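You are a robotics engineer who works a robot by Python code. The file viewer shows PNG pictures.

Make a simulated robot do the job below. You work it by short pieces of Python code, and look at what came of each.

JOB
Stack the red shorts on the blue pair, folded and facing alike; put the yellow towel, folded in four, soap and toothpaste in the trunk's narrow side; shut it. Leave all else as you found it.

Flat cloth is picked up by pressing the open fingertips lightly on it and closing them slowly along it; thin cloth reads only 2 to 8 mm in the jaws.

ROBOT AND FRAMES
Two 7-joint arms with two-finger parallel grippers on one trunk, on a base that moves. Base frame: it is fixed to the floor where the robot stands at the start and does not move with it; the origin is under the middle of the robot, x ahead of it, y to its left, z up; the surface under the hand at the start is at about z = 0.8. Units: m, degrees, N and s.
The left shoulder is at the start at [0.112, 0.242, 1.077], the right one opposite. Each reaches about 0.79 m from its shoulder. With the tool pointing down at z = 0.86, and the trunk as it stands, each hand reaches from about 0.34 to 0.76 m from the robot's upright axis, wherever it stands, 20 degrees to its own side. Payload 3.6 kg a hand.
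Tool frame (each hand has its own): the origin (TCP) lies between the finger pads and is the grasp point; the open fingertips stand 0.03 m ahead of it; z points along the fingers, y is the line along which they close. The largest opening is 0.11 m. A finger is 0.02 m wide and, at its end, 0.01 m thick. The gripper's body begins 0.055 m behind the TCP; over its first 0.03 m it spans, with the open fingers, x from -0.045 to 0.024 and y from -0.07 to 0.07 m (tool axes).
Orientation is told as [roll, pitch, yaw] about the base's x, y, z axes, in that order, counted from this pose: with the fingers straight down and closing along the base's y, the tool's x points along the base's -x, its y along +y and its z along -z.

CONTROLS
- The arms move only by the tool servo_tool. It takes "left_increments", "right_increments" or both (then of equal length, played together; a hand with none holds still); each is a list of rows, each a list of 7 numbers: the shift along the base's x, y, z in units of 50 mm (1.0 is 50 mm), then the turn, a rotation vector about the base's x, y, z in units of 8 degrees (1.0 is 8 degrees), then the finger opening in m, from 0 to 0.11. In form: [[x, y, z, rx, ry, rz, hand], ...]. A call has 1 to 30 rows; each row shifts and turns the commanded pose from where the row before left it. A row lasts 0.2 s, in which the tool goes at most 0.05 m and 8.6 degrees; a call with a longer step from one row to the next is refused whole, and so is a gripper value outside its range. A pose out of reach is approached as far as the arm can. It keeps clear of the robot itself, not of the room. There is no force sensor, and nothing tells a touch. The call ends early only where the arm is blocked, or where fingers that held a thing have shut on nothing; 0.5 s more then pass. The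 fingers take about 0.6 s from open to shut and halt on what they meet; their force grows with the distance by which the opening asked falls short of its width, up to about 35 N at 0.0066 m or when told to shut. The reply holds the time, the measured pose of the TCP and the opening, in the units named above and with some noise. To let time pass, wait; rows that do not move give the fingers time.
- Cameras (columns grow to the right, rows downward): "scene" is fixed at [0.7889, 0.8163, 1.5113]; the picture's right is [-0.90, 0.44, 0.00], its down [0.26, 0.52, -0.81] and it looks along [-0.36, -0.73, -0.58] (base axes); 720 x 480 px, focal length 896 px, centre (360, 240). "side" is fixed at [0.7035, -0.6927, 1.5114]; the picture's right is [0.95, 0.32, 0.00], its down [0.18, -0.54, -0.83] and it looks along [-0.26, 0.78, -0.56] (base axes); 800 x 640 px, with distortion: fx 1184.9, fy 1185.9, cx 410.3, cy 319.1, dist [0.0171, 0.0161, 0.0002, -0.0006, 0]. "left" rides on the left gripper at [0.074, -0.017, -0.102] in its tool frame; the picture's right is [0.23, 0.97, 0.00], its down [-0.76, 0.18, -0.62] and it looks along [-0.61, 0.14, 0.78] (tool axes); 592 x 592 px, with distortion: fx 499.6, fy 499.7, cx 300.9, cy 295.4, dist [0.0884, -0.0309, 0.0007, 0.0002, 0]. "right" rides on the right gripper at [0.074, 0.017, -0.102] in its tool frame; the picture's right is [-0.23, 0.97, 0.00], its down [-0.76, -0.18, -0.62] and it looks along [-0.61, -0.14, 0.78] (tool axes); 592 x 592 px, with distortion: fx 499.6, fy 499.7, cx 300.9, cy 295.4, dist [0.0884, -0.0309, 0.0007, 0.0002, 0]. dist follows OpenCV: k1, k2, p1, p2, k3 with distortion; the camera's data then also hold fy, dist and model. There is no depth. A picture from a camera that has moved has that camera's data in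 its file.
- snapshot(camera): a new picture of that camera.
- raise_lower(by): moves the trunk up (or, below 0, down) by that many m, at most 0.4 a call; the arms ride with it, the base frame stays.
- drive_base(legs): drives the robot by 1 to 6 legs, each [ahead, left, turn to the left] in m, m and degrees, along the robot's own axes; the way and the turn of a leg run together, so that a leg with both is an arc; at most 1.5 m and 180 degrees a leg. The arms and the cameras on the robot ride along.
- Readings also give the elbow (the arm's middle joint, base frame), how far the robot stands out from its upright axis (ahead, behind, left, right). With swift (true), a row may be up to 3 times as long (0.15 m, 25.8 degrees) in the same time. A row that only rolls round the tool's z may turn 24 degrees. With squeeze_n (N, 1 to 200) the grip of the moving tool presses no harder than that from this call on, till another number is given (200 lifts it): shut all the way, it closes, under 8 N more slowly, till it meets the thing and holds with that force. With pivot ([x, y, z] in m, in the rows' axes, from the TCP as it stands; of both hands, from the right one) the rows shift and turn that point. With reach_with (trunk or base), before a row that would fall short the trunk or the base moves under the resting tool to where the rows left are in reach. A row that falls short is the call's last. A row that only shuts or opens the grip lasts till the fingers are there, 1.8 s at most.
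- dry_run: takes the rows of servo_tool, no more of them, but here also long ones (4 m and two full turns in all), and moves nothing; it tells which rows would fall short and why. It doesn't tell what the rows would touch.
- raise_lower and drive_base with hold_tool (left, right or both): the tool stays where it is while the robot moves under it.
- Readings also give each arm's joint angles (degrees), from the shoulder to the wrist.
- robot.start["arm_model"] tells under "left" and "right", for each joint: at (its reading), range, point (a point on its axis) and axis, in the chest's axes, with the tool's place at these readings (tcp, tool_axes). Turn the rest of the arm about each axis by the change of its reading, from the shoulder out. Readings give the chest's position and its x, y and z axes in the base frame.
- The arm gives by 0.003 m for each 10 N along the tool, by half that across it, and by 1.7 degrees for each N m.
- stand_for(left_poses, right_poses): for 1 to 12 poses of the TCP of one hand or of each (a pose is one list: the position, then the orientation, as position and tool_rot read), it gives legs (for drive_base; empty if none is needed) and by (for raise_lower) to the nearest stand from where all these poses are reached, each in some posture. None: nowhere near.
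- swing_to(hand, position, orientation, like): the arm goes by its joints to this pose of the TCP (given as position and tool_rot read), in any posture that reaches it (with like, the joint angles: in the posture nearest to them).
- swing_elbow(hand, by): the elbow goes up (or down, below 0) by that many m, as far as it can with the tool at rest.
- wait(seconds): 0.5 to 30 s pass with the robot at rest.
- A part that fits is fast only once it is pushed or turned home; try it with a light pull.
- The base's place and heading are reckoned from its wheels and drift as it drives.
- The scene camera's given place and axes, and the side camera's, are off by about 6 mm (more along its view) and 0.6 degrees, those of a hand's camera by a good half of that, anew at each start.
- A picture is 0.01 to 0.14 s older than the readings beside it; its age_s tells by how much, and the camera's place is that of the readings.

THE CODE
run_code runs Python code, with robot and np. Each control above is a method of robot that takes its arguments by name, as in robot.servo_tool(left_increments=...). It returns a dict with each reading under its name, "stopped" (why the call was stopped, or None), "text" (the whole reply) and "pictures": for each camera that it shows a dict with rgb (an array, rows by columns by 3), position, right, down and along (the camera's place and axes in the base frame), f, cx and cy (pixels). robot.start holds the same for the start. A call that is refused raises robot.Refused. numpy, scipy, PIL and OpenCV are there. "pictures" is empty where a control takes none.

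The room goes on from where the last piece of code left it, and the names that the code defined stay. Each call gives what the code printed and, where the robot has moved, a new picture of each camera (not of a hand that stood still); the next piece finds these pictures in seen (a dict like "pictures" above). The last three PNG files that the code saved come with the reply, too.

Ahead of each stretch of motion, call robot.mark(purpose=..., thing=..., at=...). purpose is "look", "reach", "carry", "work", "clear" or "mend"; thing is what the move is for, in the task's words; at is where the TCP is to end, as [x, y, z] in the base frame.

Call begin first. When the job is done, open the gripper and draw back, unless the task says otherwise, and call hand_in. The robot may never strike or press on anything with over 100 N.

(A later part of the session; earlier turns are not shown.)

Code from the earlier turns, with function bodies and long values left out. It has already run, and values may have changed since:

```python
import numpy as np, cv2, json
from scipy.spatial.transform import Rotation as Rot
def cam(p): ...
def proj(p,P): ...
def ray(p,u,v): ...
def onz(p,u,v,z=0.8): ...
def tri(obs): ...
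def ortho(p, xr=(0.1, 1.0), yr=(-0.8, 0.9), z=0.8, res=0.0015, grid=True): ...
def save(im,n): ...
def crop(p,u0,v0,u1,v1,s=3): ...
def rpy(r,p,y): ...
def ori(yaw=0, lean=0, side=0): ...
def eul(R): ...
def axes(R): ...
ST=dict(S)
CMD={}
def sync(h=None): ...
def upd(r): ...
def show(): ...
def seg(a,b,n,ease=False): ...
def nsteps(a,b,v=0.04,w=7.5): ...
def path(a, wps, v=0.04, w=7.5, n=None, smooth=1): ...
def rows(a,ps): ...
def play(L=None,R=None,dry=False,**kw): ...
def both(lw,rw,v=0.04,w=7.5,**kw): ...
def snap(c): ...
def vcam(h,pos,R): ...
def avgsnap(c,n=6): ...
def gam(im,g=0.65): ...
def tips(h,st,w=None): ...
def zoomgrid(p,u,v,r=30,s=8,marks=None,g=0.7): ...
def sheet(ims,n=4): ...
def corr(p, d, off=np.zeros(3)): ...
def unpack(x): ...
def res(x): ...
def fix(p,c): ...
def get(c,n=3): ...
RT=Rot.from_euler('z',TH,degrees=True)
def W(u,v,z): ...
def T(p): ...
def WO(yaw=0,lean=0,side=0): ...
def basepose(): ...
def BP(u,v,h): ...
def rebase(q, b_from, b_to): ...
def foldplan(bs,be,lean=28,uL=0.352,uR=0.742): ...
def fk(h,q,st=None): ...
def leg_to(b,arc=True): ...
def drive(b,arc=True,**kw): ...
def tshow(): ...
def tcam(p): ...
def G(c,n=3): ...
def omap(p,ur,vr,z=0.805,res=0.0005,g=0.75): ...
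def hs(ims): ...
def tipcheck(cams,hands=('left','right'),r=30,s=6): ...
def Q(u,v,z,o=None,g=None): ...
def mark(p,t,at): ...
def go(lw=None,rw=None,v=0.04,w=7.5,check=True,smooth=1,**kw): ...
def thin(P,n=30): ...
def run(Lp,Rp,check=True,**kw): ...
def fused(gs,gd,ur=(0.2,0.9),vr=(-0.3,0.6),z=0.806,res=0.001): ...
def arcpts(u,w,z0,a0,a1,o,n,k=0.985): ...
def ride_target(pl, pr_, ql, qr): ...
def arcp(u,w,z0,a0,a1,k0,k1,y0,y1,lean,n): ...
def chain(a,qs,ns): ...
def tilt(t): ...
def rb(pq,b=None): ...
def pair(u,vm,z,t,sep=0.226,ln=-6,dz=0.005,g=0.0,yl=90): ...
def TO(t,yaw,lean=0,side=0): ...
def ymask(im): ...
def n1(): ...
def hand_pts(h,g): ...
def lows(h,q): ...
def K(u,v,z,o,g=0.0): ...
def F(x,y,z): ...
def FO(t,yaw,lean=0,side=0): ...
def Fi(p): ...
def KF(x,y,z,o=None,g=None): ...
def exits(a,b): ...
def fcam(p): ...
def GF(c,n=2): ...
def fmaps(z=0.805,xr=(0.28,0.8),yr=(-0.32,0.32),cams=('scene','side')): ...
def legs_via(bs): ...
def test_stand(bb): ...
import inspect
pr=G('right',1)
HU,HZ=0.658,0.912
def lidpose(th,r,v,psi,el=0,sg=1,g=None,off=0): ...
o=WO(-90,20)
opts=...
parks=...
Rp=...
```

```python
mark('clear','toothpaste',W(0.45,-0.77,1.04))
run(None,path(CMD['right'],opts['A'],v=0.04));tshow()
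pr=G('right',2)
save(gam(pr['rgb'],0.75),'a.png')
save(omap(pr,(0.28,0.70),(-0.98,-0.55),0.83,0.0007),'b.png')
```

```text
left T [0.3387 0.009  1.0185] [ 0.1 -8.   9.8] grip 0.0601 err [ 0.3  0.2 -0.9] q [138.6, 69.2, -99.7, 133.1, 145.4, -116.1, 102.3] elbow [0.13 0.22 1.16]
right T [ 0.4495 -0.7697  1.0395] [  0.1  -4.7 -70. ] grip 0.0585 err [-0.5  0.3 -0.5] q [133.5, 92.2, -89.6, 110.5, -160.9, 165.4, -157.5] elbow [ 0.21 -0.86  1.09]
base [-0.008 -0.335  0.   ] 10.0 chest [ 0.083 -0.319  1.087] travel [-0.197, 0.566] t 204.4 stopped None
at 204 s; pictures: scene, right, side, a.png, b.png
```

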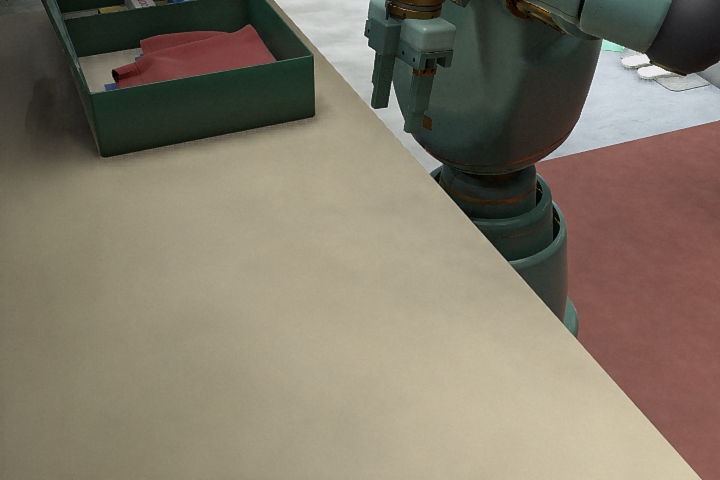

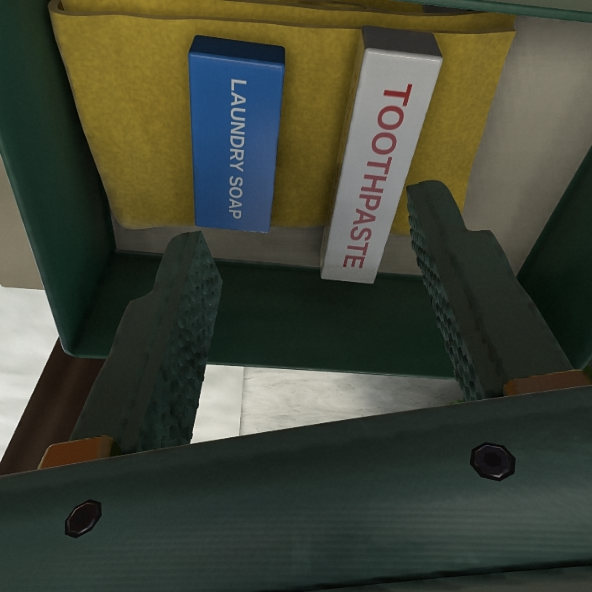

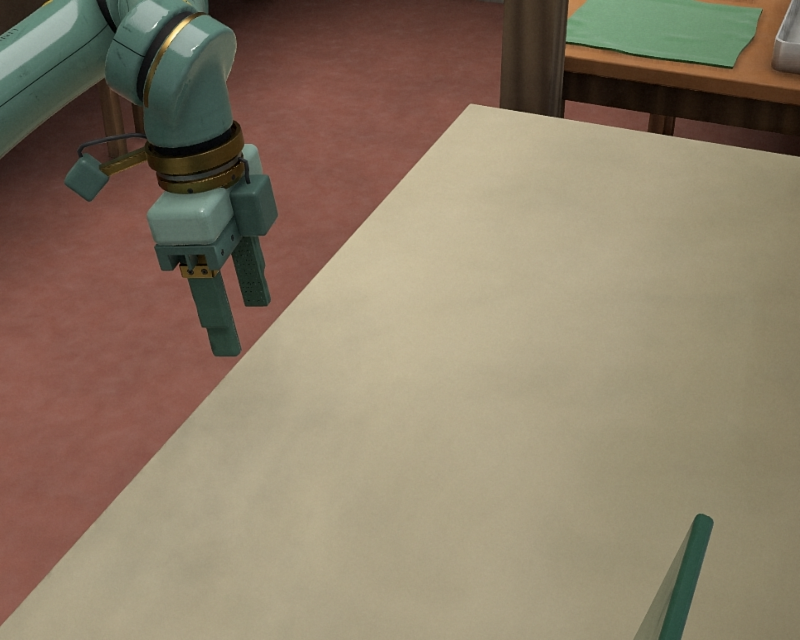

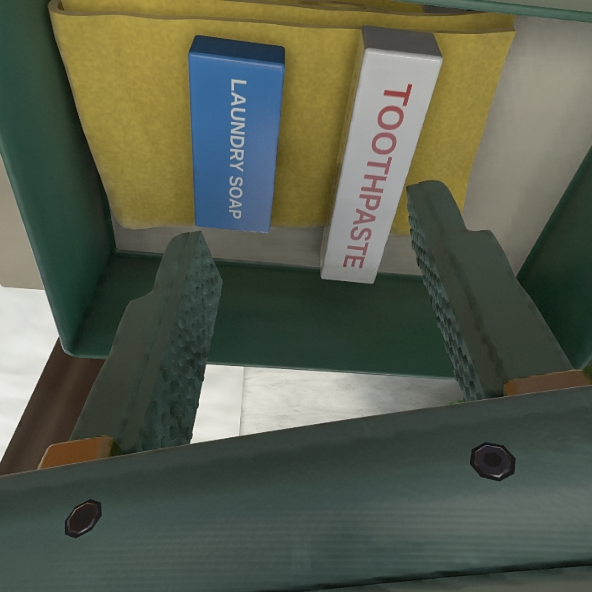

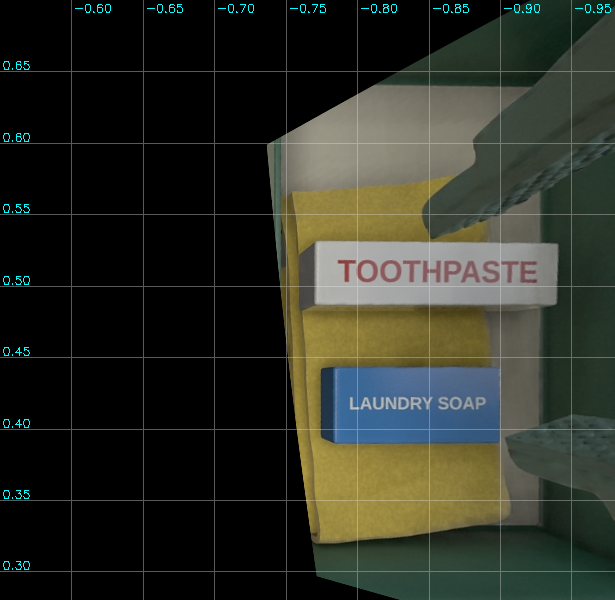

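```python
for r,psi in ((0.30,-60),(0.29,-62),(0.31,-58)):
    q0,M,al=lidpose(12.4,r,-0.365,psi,0,1,0.06)
    pre=(q0[0]-0.085*(RT.apply(M[:,2])),q0[1],0.06)
    deep=(q0[0]+0.015*(RT.apply(M[:,2])),q0[1],0.06)
    Lp=path(CMD['left'],[pre],v=0.04)
    print(r,psi,len(Lp),T(pre[0]).round(3),play(Lp+[list(deep)],None,dry=True)['text'][:200])
for j,pk in parks.items():
    Rp=path(CMD['right'],pk,v=0.04)
    print(j,len(Rp),play(None,Rp,dry=True)['text'][:200])
```

```text
0.3 -60 13 [ 0.68  -0.291  1.205] every row is in reach
0.29 -62 14 [ 0.68  -0.29   1.195] every row is in reach
0.31 -58 13 [ 0.68  -0.293  1.215] every row is in reach
p1 6 every row is in reach
p2 6 every row is in reach
p3 6 right hand would fall short: row 5, 6 (row 5: joint 7 at its end (1 is at the shoulder); short by 0.007 m and 1.0 degrees; another posture of the arm reaches the last pose; with reach_with the robot l
p4 6 every row is in reach
at 204 s; pictures: scene, side
```

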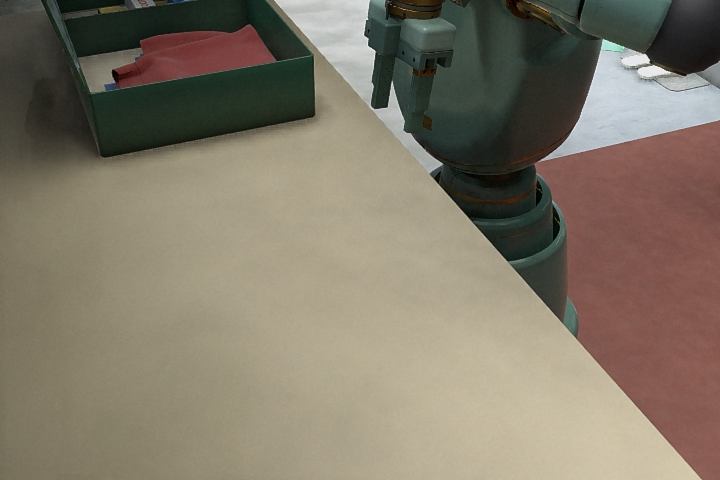

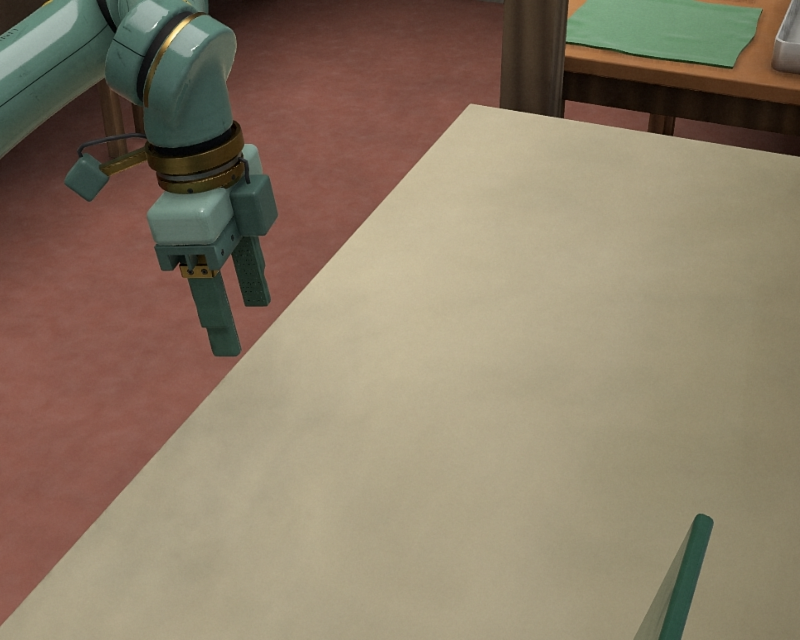

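```python
q0,M,al=lidpose(12.4,0.30,-0.365,-60,0,1,0.06,off=-0.006)
pre=(q0[0]-0.085*(RT.apply(M[:,2])),q0[1],0.06)
Lp=path(CMD['left'],[pre],v=0.04)
Rp=path(CMD['right'],[Q(0.225,-0.79,1.06,WO(-60,5))],n=8)
mark('reach','trunk lid',pre[0])
run(Lp,Rp);tshow()
pl=G('left',2);pd=G('side',2);ps=G('scene',2)
save(gam(pl['rgb'],0.75),'a.png')
```

```text
left T [ 0.6747 -0.2904  1.2055] [-88.7 -76.   28.5] grip 0.0601 err [ 0.6  1.  -0.8] q [98.5, 9.2, -50.2, 65.0, 116.8, -45.2, -7.5] elbow [0.36 0.   1.07]
right T [ 0.2253 -0.7889  1.0588] [  0.3  -4.6 -59.9] grip 0.0585 err [ 0.3  1.1 -1.2] q [96.5, 142.9, -48.4, 134.4, -115.7, 138.8, -165.0] elbow [-0.05 -0.8   1.13]
base [-0.008 -0.335  0.   ] 10.0 chest [ 0.083 -0.319  1.087] travel [-0.2, 0.563] t 207.8 stopped None
at 208 s; pictures: scene, right, left, side, a.png
```

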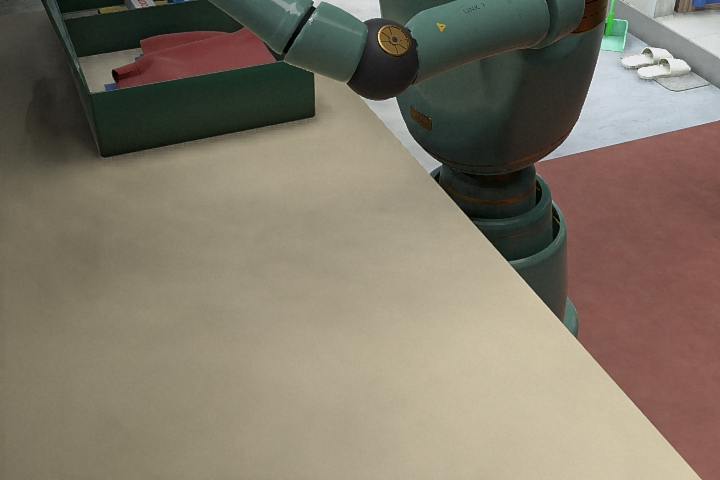

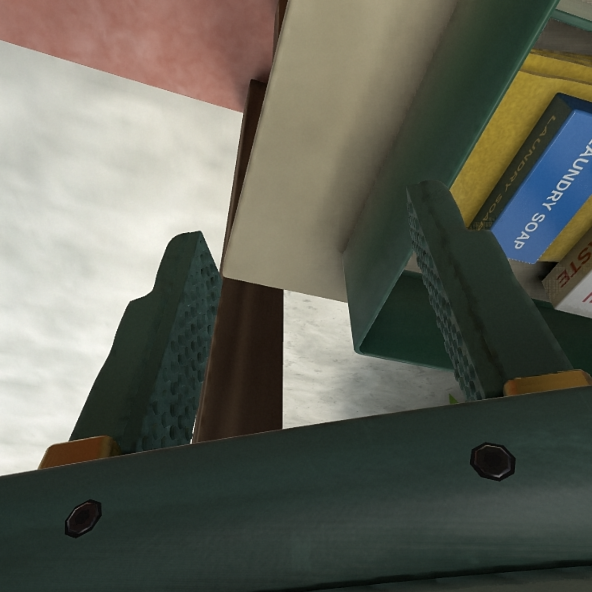

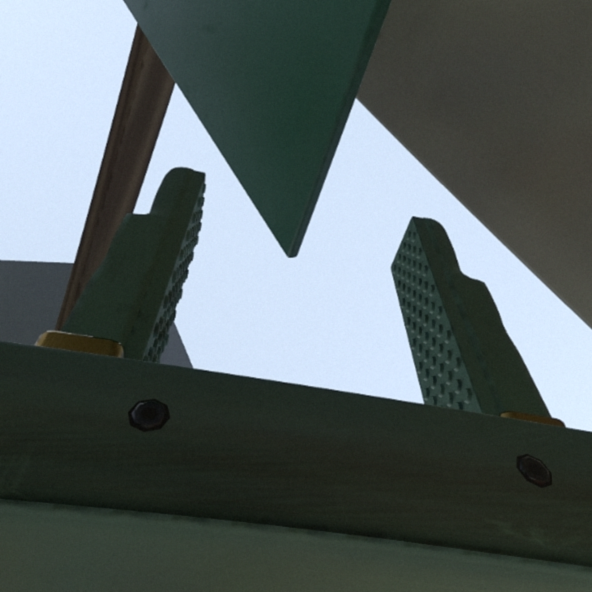

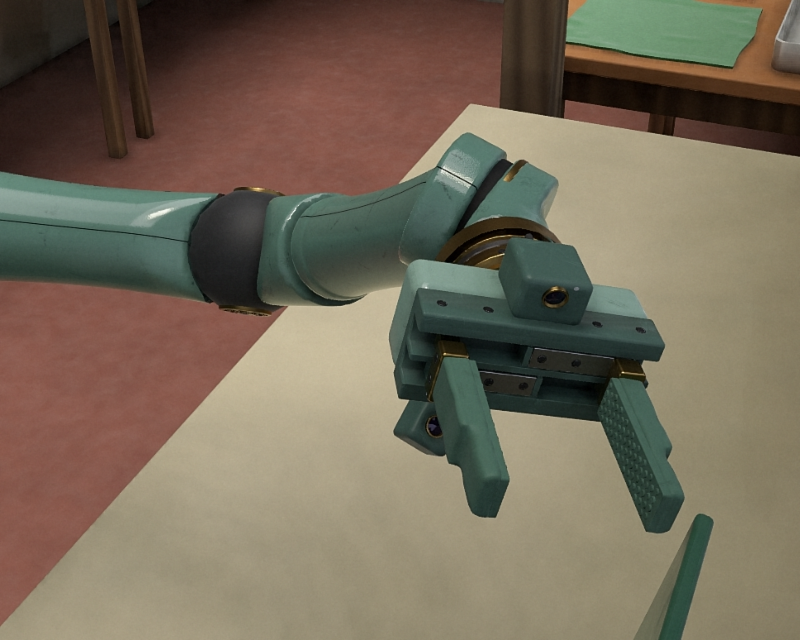

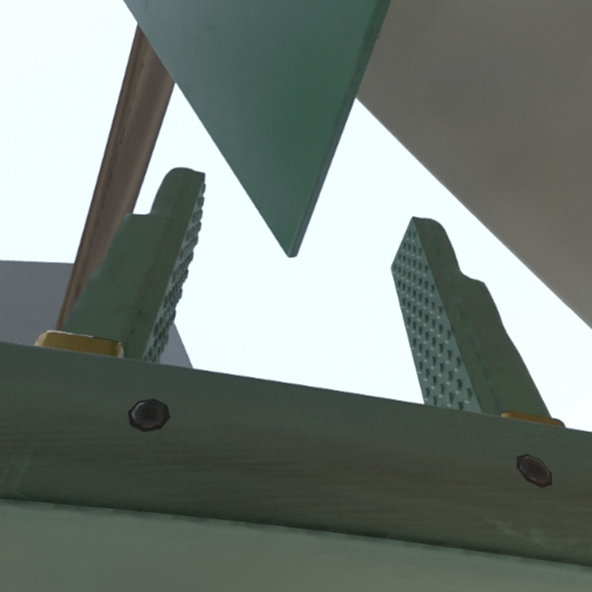

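```python
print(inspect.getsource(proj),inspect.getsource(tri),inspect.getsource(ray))
P0=T(ST['left_position']);Rm=(RT.inv()*rpy(*ST['left_tool_rot'])).as_matrix()@np.diag([-1.,1,-1])
print(Rm.round(3))
for sy in(-1,1):
    for sx in(-1,1):
        p=P0+Rm@np.array([sx*0.01,sy*0.030,0.03])
        print(sy,sx,p.round(3),np.round(proj(pd,p),1),np.round(proj(pl,p),1))
print(tri([(pl,292,256),(pd,703,517)]))
save(crop(pd,420,420,760,640,3),'a.png');save(crop(gam(pl['rgb'],0.7),150,0,450,300,3),'b.png')
```

```text
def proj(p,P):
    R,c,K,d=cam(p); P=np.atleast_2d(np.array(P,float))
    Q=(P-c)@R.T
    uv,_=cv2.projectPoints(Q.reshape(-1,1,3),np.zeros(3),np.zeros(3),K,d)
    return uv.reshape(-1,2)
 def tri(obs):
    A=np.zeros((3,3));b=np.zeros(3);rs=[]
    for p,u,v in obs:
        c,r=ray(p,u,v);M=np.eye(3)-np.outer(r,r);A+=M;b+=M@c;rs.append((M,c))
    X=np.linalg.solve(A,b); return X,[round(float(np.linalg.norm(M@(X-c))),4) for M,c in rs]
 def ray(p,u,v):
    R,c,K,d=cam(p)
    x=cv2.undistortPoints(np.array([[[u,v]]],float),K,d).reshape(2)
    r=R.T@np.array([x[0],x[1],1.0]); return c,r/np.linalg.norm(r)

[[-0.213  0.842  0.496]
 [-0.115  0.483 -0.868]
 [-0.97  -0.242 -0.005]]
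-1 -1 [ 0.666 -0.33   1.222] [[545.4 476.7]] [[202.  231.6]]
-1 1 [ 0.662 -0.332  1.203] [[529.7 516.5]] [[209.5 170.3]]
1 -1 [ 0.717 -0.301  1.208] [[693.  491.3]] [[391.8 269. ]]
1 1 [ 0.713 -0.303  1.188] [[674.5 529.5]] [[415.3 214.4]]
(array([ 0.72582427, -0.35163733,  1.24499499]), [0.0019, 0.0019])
at 208 s; pictures: a.png, b.png
```

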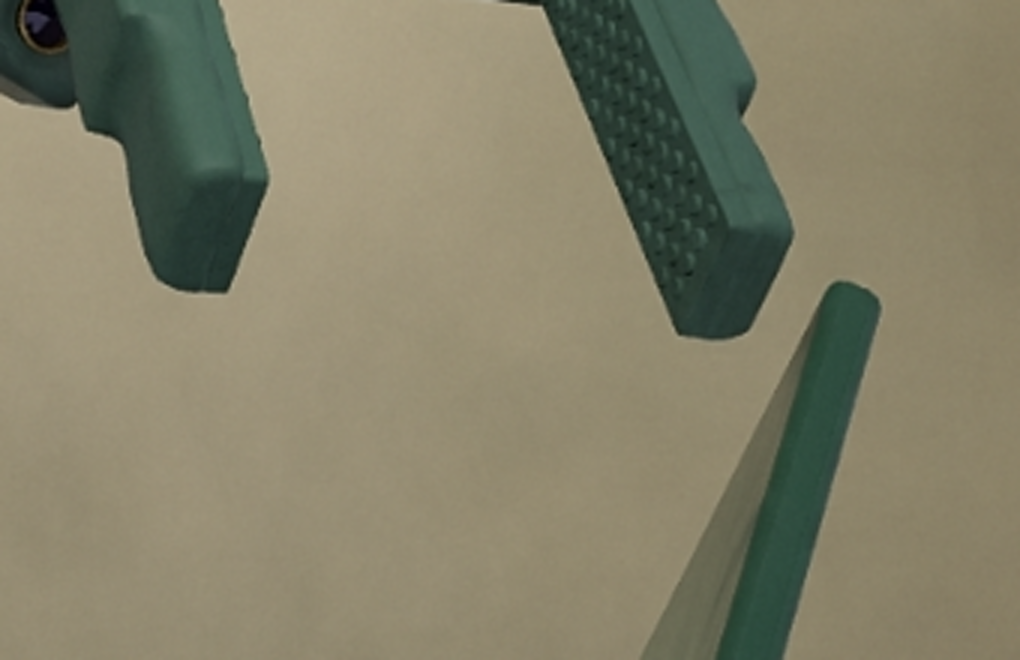

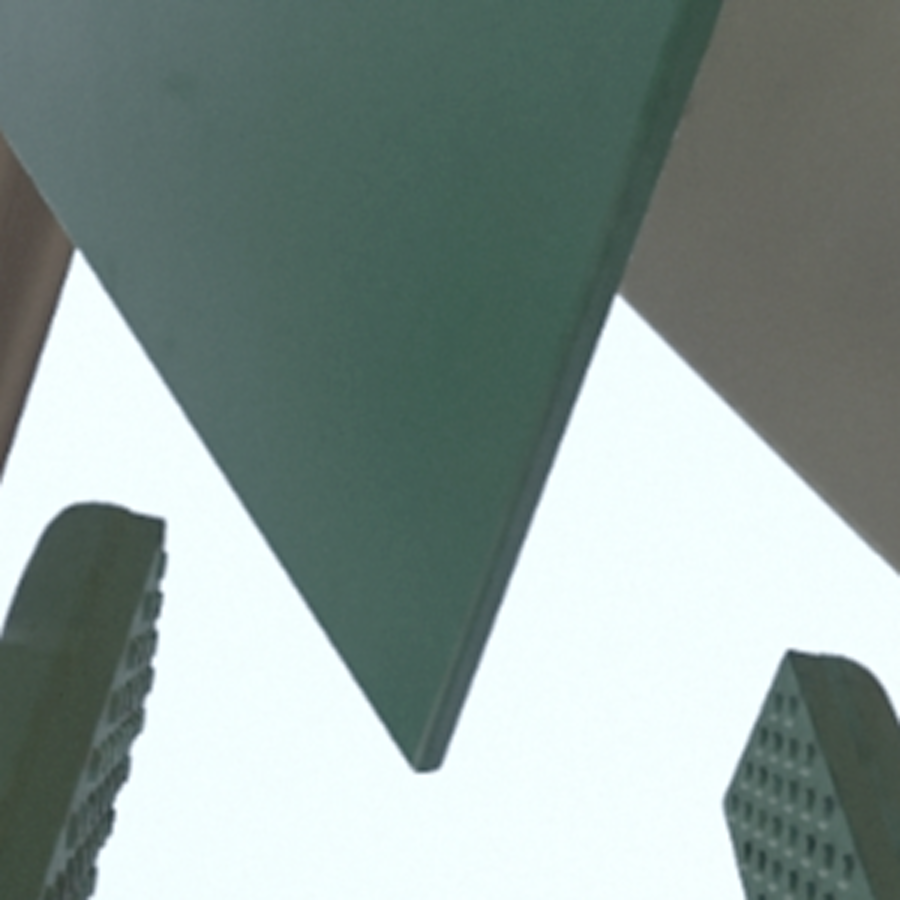

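```python
from scipy.optimize import least_squares
tips=[P0+Rm@np.array([sx*0.009,sy*0.030,0.03]) for sy in(-1,1) for sx in(-1,1)]
obs=np.array([[509,479],[496,518],[662,497],[646,531]])
f=lambda d:np.r_[(proj(pd,np.array(tips)-d)-obs).ravel(),(d-np.array([0.011,0.009,0]))*300]
dd=least_squares(f,[0,0,0]).x;print('told-true',dd.round(4),f(dd).round(1))
pd2=dict(pd);pd2['position']=np.array(pd['position'])+dd
X,e=tri([(pl,292,256),(pd2,703,517)]);print('corner',X.round(4),e)
# edge direction from left camera
for px in[(292,256),(351,98),(385,0)]:
    c,r_=ray(pl,*px);t=(X[1]-c[1])/r_[1];print(px,(c+t*r_).round(4))
# scene camera: hinge corner and front corner
save(crop(gam(ps['rgb'],0.6),30,0,150,170,6),'a.png')
for px in[(91,94),(101,157),(314,55),(315,116)]:
    print(px,onz(ps,*px,0.908 if px[1]<100 else 0.801).round(4))
```

```text
told-true [ 0.0098  0.0117 -0.0054] [ 0.9  2.   0.3 -0.4 -0.5 -1.3 -0.8 -0.2 -0.4  0.8 -1.6]
corner [ 0.7368 -0.3607  1.2554] [0.0004, 0.0004]
(292, 256) [ 0.7365 -0.3607  1.2549]
(351, 98) [ 0.7211 -0.3607  1.181 ]
(385, 0) [ 0.7139 -0.3607  1.1509]
(91, 94) [ 0.6473 -0.3731  0.908 ]
(101, 157) [ 0.6507 -0.3752  0.801 ]
(314, 55) [ 0.3015 -0.3734  0.908 ]
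(315, 116) [ 0.3038 -0.3718  0.801 ]
at 208 s; pictures: a.png
```

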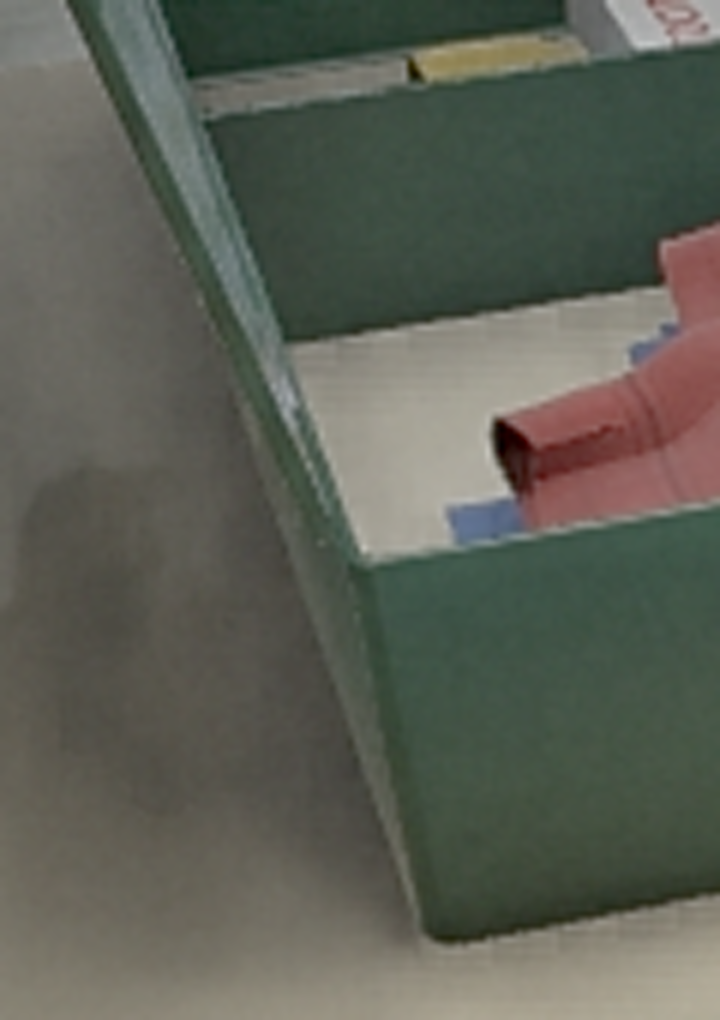

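```python
HU,HZ,VE=0.662,0.913,-0.361
def lidq(th,psi,depth,clr=0.007,r=0.305,g=None,yo=0):
    q,M,al=lidpose(th,r,VE,psi,0,1)
    ta=np.tan(np.radians(al));need=max(depth,0)*abs(ta)+0.007/np.cos(np.radians(al))
    ye=max(depth,0)*ta/2+yo
    p=q[0]-RT.apply(M@np.array([0,ye,0.03-depth]))
    return [p,q[1],float(g if g is not None else need+clr)]
s=np.linspace(0,1,19)[1:];s=0.6*s+0.4*(0.5-0.5*np.cos(np.pi*s))
ths=12.3+(-72-12.3)*s
arc=[lidq(t,np.interp(-t,[-12.3,45],[-60,-88]),np.interp(-t,[-12.3,72],[0.026,0.022])) for t in ths]
app=chain(CMD['left'],[lidq(12.3,-60,0.0,g=0.052,yo=0.007),lidq(12.3,-60,0.026,g=0.042),lidq(12.3,-60,0.026)],[2,1,1])
end=[lidq(t,-88,0.015) for t in(-78,-84,-87.5)]+[lidq(-87.5,-88,-0.05)]
for q in app+arc+end: print(T(q[0]).round(3),round(q[2],4))
print(np.abs(np.linalg.norm(np.array(rows(CMD['left'],app+arc))[:,3:6],axis=1)*8).round(1))
print(play(app+arc+end,None,dry=True)['text'])
```

```text
[ 0.69  -0.315  1.209] 0.056
[ 0.706 -0.338  1.213] 0.052
[ 0.719 -0.361  1.213] 0.042
[ 0.719 -0.361  1.213] 0.0296
[ 0.703 -0.361  1.215] 0.0287
[ 0.684 -0.36   1.217] 0.0277
[ 0.663 -0.359  1.218] 0.0265
[ 0.64  -0.359  1.217] 0.0251
[ 0.615 -0.358  1.215] 0.0236
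[ 0.588 -0.357  1.209] 0.022
[ 0.561 -0.356  1.201] 0.0204
[ 0.534 -0.356  1.19 ] 0.0189
[ 0.508 -0.355  1.177] 0.0175
[ 0.483 -0.355  1.16 ] 0.0163
[ 0.46  -0.355  1.142] 0.0152
[ 0.44  -0.354  1.122] 0.0146
[ 0.421 -0.354  1.101] 0.0145
[ 0.406 -0.354  1.08 ] 0.0144
[ 0.394 -0.354  1.059] 0.0144
[ 0.384 -0.353  1.04 ] 0.0143
[ 0.377 -0.353  1.023] 0.0143
[ 0.372 -0.353  1.007] 0.0142
[ 0.363 -0.346  0.976] 0.0141
[ 0.358 -0.346  0.945] 0.0141
[ 0.357 -0.346  0.926] 0.014
[ 0.354 -0.281  0.926] 0.014
[0.1 0.1 0.  0.  3.9 4.5 5.  5.4 5.7 5.9 6.1 6.2 6.2 6.2 6.2 5.7 5.2 4.9
 4.5 4.1 3.6 3.1]
every row is in reach
at 208 s; pictures: scene, side
```

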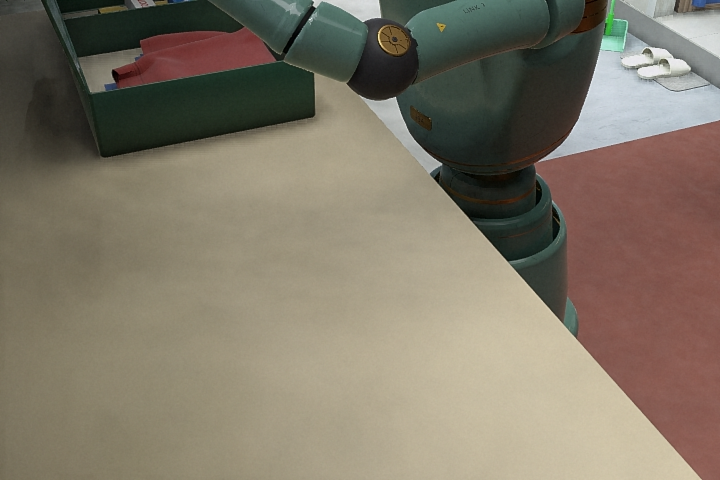

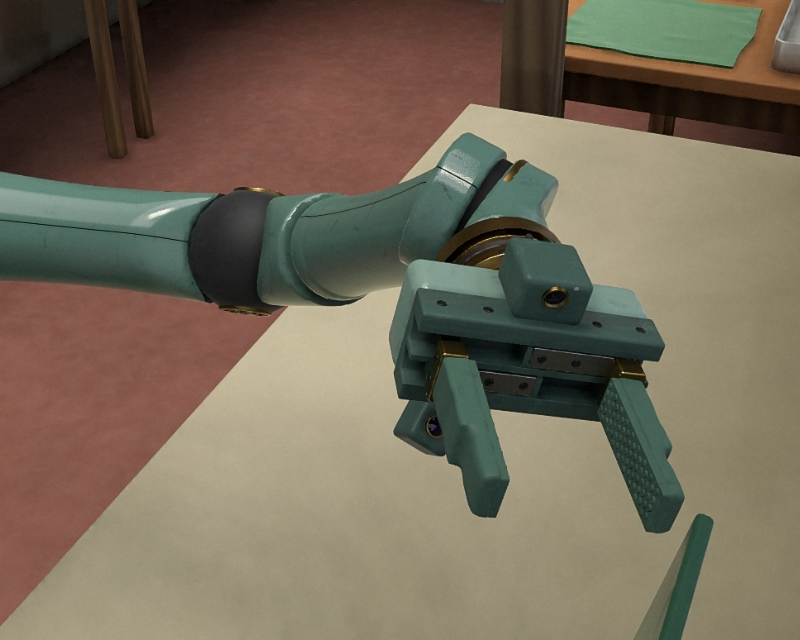

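```python
lv=np.array([0.015,0.0185,0.022,0.026,0.030])
for q in arc+[app[-1]]: q[2]=float(lv[np.searchsorted(lv,q[2]-0.0005)])
mark('reach','trunk lid',app[-1][0])
run(app,None,squeeze_n=15);tshow()
```

```text
left T [ 0.7194 -0.361   1.2129] [-89.8 -75.7  29.8] grip 0.0318 err [0.5 0.1 0.1] q [105.9, -10.6, -43.1, 33.3, 120.7, -48.7, -24.0] elbow [ 0.37 -0.1   1.11]
right T [ 0.2252 -0.7893  1.0587] [  0.3  -4.6 -59.9] grip 0.0585 err [ 0.2  0.7 -1.3] q [96.5, 142.9, -48.4, 134.3, -115.7, 138.8, -165.0] elbow [-0.05 -0.8   1.13]
base [-0.008 -0.335  0.   ] 10.0 chest [ 0.083 -0.319  1.087] travel [-0.2, 0.563] t 209.5 stopped None
at 210 s; pictures: scene, left, side
```

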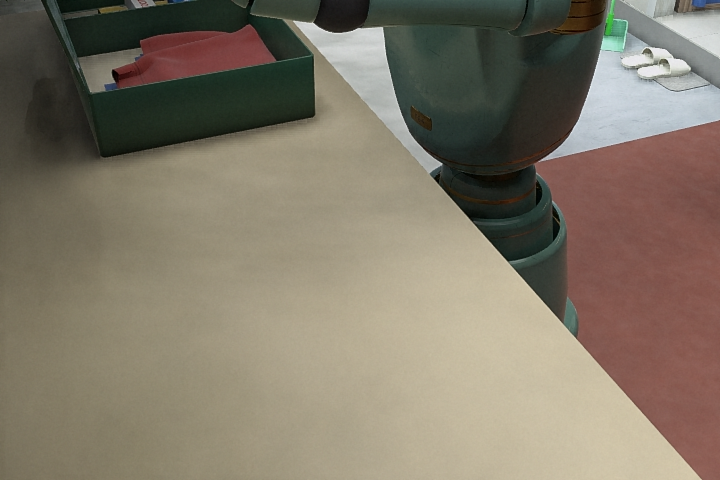

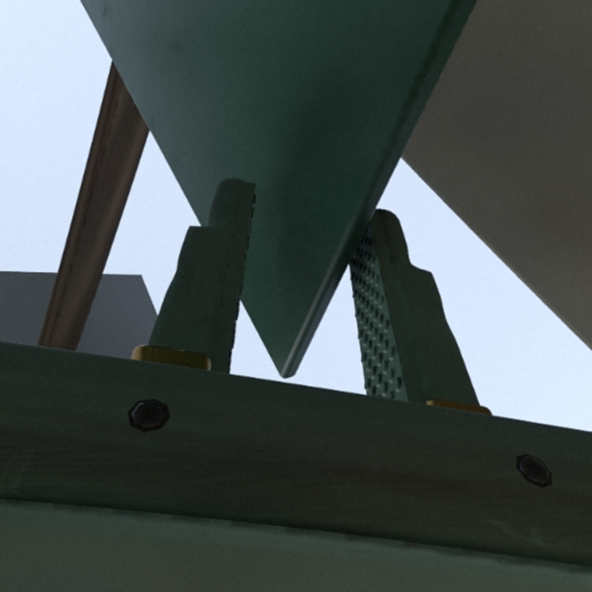

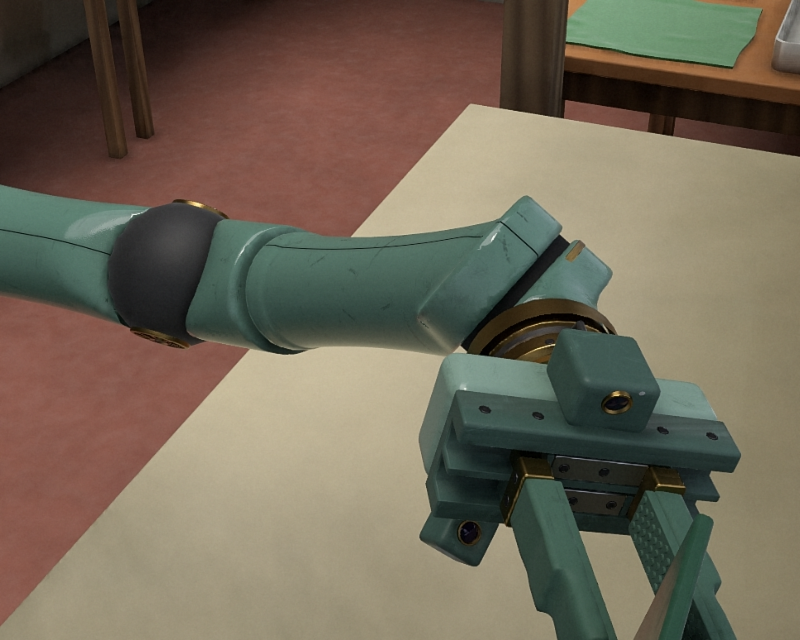

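```python
pl2=G('left',2)
X2,e=tri([(pl,292,256),(pl2,288,376)]);print(X2.round(4),e)
assert abs(X2[1]-VE)<0.007
mark('work','trunk lid',arc[-1][0])
run(arc,None);tshow()
pl3=G('left',2);ps=G('scene',2)
save(gam(pl3['rgb'],0.7),'a.png');save(crop(gam(ps['rgb'],0.7),40,0,400,200,3),'b.png')
```

```text
[ 0.7394 -0.3634  1.2572] [0.0001, 0.0001]
STOPPED clock: 213.6
left_position: [0.3546, -0.3754, 1.0231]
left_tool_rot: [89.2, -21.2, 178.6]
left_grip_width: 0.0156
left_joint angles: [54.2, 20.0, -47.9, 125.3, 103.2, -51.0, -82.3]
left_elbow: [0.2498, 0.0279, 0.864]
right_position: [0.1766, -0.8015, 1.0587]
right_tool_rot: [0.3, -4.6, -63.4]
right_grip_width: 0.0585
right_joint angles: [96.5, 142.9, -48.5, 134.4, -115.7, 138.8, -165.0]
right_elbow: [-0.0969, -0.7921, 1.1337]
left joints allow a turn about the tool's z of: [90.0, -320.0]
trunk travel left (down, up): [-0.201, 0.563]
robot x, y, heading: [-0.0282, -0.3342, 6.5]
stands out: [0.48, 0.29, 0.4, 0.54]
chest position: [0.0628, -0.3236, 1.0873]
chest axes: [[0.9618, 0.1088, -0.2511], [-0.1123, 0.9937, 0.0003], [0.2495, 0.028, 0.968]]
stopped in row 18 (left hand): the arm was blocked; the commanded pose is now the measured one
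left T [ 0.3769 -0.3531  1.0231] [  89.2  -21.2 -177.9] grip 0.0156 err [0. 0. 0.] q [54.2, 20.0, -47.9, 125.3, 103.2, -51.0, -82.3] elbow [0.25 0.04 0.86]
right T [ 0.2252 -0.7892  1.0587] [  0.3  -4.6 -59.9] grip 0.0585 err [0. 0. 0.] q [96.5, 142.9, -48.5, 134.4, -115.7, 138.8, -165.0] elbow [-0.05 -0.8   1.13]
base [-0.008 -0.335  0.   ] 10.0 chest [ 0.082 -0.319  1.087] travel [-0.201, 0.563] t 213.6 stopped stopped in row 18 (left hand): the arm was blocked; the commanded pose is now the measured one
at 214 s; pictures: scene, left, side, a.png, b.png
```

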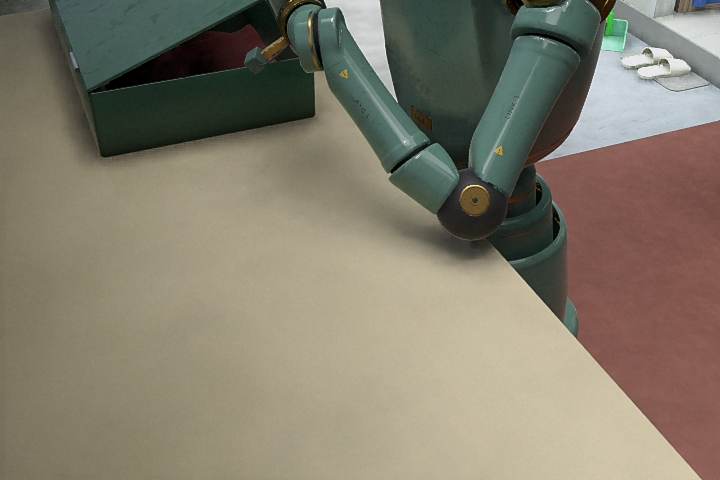

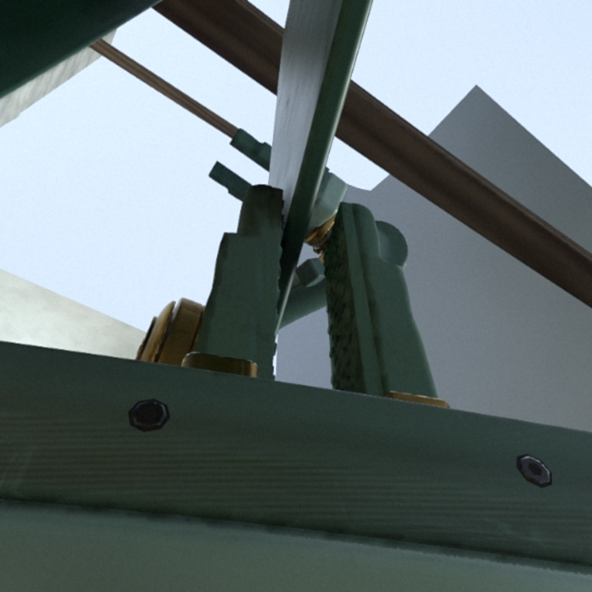

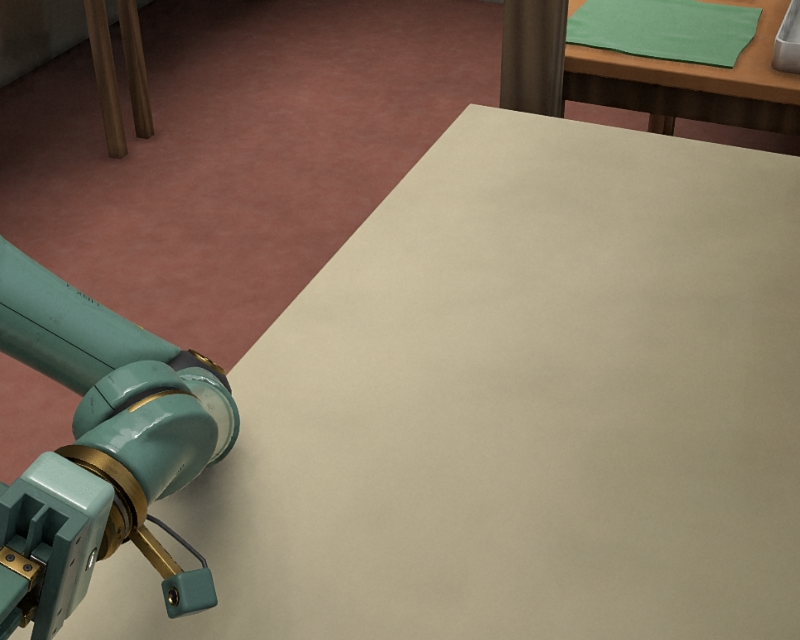

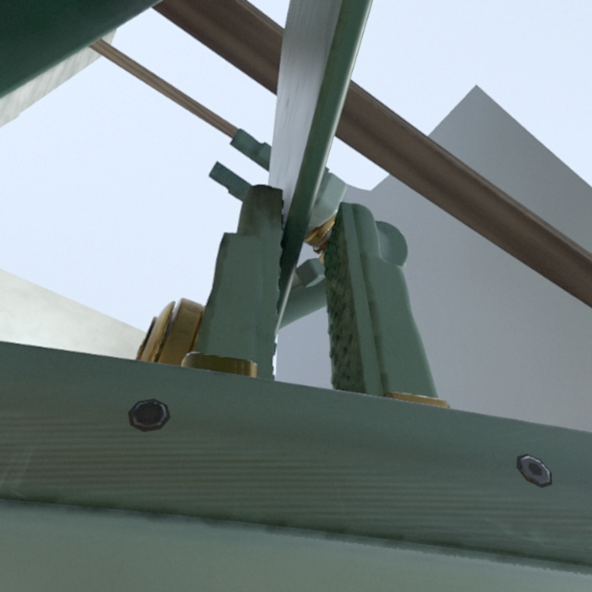

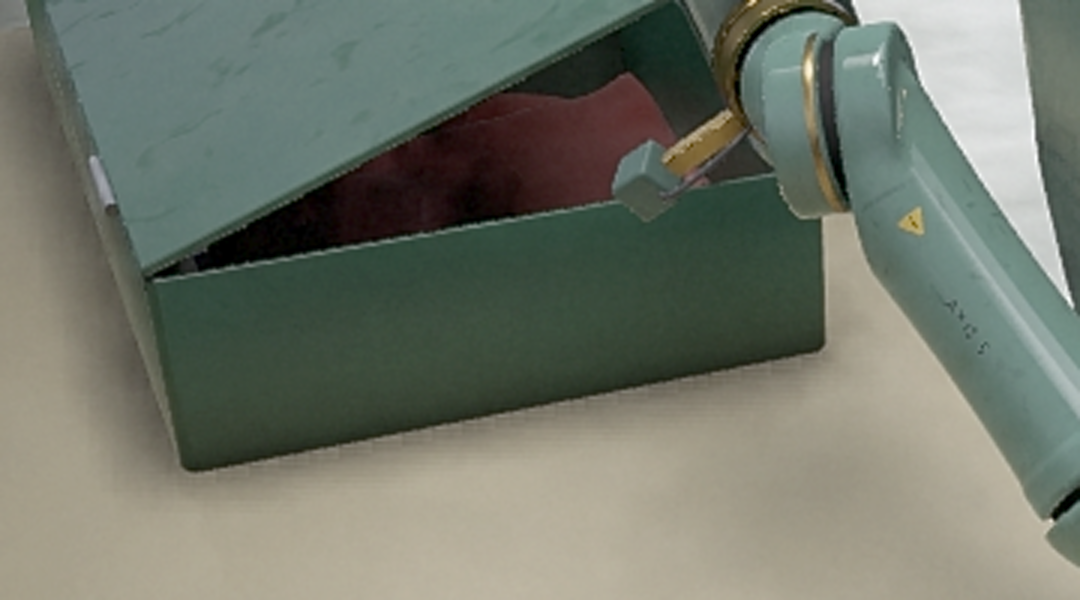

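```python
AM=robot.start['arm_model']['left']
def fkl(q):
    C=np.array(ST['chest axes']).T;c0=np.array(ST['chest position'])
    Rr=np.eye(3);t=np.zeros(3);pts=[]
    for i in range(7):
        a=np.array(AM['axis'][i]);p=np.array(AM['point'][i]);pts.append(Rr@p+t)
        Ri=Rot.from_rotvec(a/np.linalg.norm(a)*np.radians(q[i]-AM['at'][i])).as_matrix()
        t=t+Rr@(p-Ri@p);Rr=Rr@Ri
    tcp=Rr@np.array(AM['tcp'])+t
    return c0+C@tcp,C@Rr,[c0+C@p for p in pts]
q=np.array(ST['left_joint angles']);p0,R0_,pts=fkl(q);print(p0.round(4),ST['left_position'],pts[3].round(3),ST['left_elbow'])
def ikl(q,p,Rr,ez):
    def f(x):
        a,b,c=fkl(x);return np.r_[(a-p)*1000,np.degrees(Rot.from_matrix(b@Rr.T).as_rotvec())*3,(c[3][2]-ez)*300]
    s=least_squares(f,q);return s.x,np.abs(s.fun).max()
x=q.copy()
for ez in np.arange(0.89,1.22,0.03):
    x,e=ikl(x,p0,R0_,ez);pp=fkl(x)[2];print(round(ez,2),x.round(0),round(e,2),'elbow',T(pp[3]).round(2),'wrist',T(pp[5]).round(2))
```

```text
[ 0.3544 -0.3756  1.0232] [0.3546, -0.3754, 1.0231] [0.25  0.028 0.864] [0.2498, 0.0279, 0.864]
0.89 [ 60.  25. -55. 125. 104. -42. -85.] 0.0 elbow [0.26 0.07 0.89] wrist [ 0.37 -0.16  1.03]
0.92 [ 67.  28. -62. 125. 106. -33. -89.] 0.0 elbow [0.27 0.09 0.92] wrist [ 0.37 -0.16  1.03]
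0.95 [ 74.  31. -70. 125. 110. -25. -95.] 0.0 elbow [0.28 0.1  0.95] wrist [ 0.37 -0.16  1.03]
0.98 [  81.   33.  -77.  125.  118.  -17. -104.] 0.0 elbow [0.29 0.11 0.98] wrist [ 0.37 -0.16  1.03]
1.01 [  89.   34.  -85.  125.  137.  -11. -123.] 0.0 elbow [0.29 0.12 1.01] wrist [ 0.37 -0.16  1.03]
1.04 [  96.   34.  -92.  125.  181.   -8. -166.] 0.0 elbow [0.3  0.12 1.04] wrist [ 0.37 -0.16  1.03]
1.07 [ 103.   33. -100.  125.  228.  -11. -209.] 0.0 elbow [0.31 0.12 1.07] wrist [ 0.37 -0.16  1.03]
1.1 [ 110.   32. -107.  125.  250.  -17. -225.] 0.0 elbow [0.31 0.11 1.1 ] wrist [ 0.37 -0.16  1.03]
1.13 [ 116.   30. -114.  125.  261.  -24. -231.] 0.0 elbow [0.31 0.1  1.13] wrist [ 0.37 -0.16  1.03]
1.16 [ 123.   27. -121.  125.  269.  -32. -232.] 0.0 elbow [0.31 0.09 1.16] wrist [ 0.37 -0.16  1.03]
1.19 [ 129.   23. -128.  125.  276.  -40. -231.] 0.0 elbow [0.31 0.07 1.19] wrist [ 0.37 -0.16  1.03]
at 214 s; pictures: none, as the robot has not moved
```

```python
def jac(q):
    p,R_,_=fkl(q);J=np.zeros((6,7))
    for i in range(7):
        x=q.copy();x[i]+=0.01;a,b,_=fkl(x)
        J[:3,i]=(a-p)/np.radians(0.01);J[3:,i]=Rot.from_matrix(b@R_.T).as_rotvec()/np.radians(0.01)
    return J
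def follow(q,start,P,wt=np.ones(7),sub=3):
    q=np.array(q,float);p0,R0,_=fkl(q);out=[]
    a=start
    for b in P:
        for w in seg(a,b,sub):
            pt=p0+(w[0]-start[0]);Rt=(w[1]*start[1].inv()).as_matrix()@R0
            for _ in range(2):
                p,R_,_=fkl(q);e=np.r_[pt-p,Rot.from_matrix(Rt@R_.T).as_rotvec()]
                J=jac(q)/wt;q=q+np.degrees(np.linalg.pinv(J)@e/wt)
        a=b;out.append((q.copy(),T(fkl(q)[2][3])))
    return out
o_=follow([105.9,-10.6,-43.1,33.3,120.7,-48.7,-24.0],app[-1],arc[:17]);print(o_[-1][0].round(0),o_[-1][1].round(3))
def lidq2(th,psi,el,depth,g,r=0.305,dz=0):
    # the lid's edge lies on the lower finger, depth from its tip
    q,M,al=lidpose(th,r,VE,psi,el,1)
    ye=-(g/2-0.0035)
    return [q[0]-RT.apply(M@np.array([0,ye,0.03-depth]))+np.array([0,0,dz]),q[1],g]
for ez in(0.98,1.0):
  x=q.copy()
  for z_ in np.linspace(0.87,ez,6): x,e=ikl(x,p0,R0_,z_)
  for el in(0,-8,-14):
    P=[lidq2(t,-88,el*k,0.016,0.02) for t,k in((-74,.3),(-79,.6),(-84,.9),(-87.5,1))]+[lidq2(-87.5,-88,el,-0.04,0.02)]
    o_=follow(x,CMD['left'],P);print(ez,el,o_[-2][0].round(0),o_[-2][1].round(3),o_[-1][1].round(3))
```

```text
[ 53.  19. -47. 125. 103. -52. -82.] [0.244 0.038 0.858]
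0.98 0 [  57.   33.  -70.  123.  117.  -26. -136.] [0.227 0.1   0.887] [0.186 0.134 0.89 ]
0.98 -8 [  74.   35.  -83.  126.  105.  -20. -120.] [0.264 0.116 0.946] [0.219 0.153 0.944]
0.98 -14 [  86.   34.  -92.  127.   95.  -16. -104.] [0.288 0.117 0.996] [0.244 0.159 0.993]
1.0 0 [  62.   34.  -75.  123.  122.  -22. -142.] [0.236 0.107 0.902] [0.192 0.14  0.901]
1.0 -8 [  81.   35.  -90.  126.  113.  -13. -128.] [0.277 0.119 0.974] [0.226 0.157 0.959]
1.0 -14 [  99.   33. -105.  127.  108.   -4. -120.] [0.305 0.113 1.047] [0.249 0.161 1.009]
at 214 s; pictures: none, as the robot has not moved
```

```python
mark('mend','trunk lid',CMD['left'][0])
r=upd(robot.swing_elbow(hand='left',by=0.125));print(r['text'][-200:]);tshow()
pl4=G('left',2);ps=G('scene',2)
save(gam(pl4['rgb'],0.6),'a.png');save(crop(gam(ps['rgb'],0.7),40,0,400,200,3),'b.png')
for px in[(0,96),(80,48),(160,0),(288,232),(371,0),(342,0)]:
    c,r_=ray(pl4,*px);t=(-0.362-c[1])/r_[1];print(px,(c+t*r_).round(4))
```

```text
ding: [-0.0282, -0.3343, 6.5]
stands out: [0.48, 0.29, 0.46, 0.54]
chest position: [0.0632, -0.3237, 1.0865]
chest axes: [[0.9616, 0.1085, -0.2521], [-0.112, 0.9937, 0.0003], [0.2505, 0.0279, 0.9677]]
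left T [ 0.3765 -0.3531  1.0233] [  89.4  -21.  -178.1] grip 0.0156 err [-0.4 -0.   0.2] q [82.9, 33.3, -78.6, 125.5, 120.6, -15.8, -106.3] elbow [0.29 0.11 0.99]
right T [ 0.2252 -0.7894  1.0587] [  0.3  -4.6 -59.9] grip 0.0585 err [ 0.  -0.2  0. ] q [96.5, 142.9, -48.4, 134.3, -115.7, 138.8, -165.1] elbow [-0.05 -0.8   1.13]
base [-0.008 -0.335  0.   ] 10.0 chest [ 0.083 -0.319  1.086] travel [-0.201, 0.563] t 214.8 stopped None
(0, 96) [ 0.3762 -0.362   0.9484]
(80, 48) [ 0.3943 -0.362   0.9586]
(160, 0) [ 0.4107 -0.362   0.9681]
(288, 232) [ 0.3829 -0.362   1.0149]
(371, 0) [ 0.433  -0.362   1.0008]
(342, 0) [ 0.43   -0.362   0.9962]
at 215 s; pictures: scene, side, a.png, b.png
```

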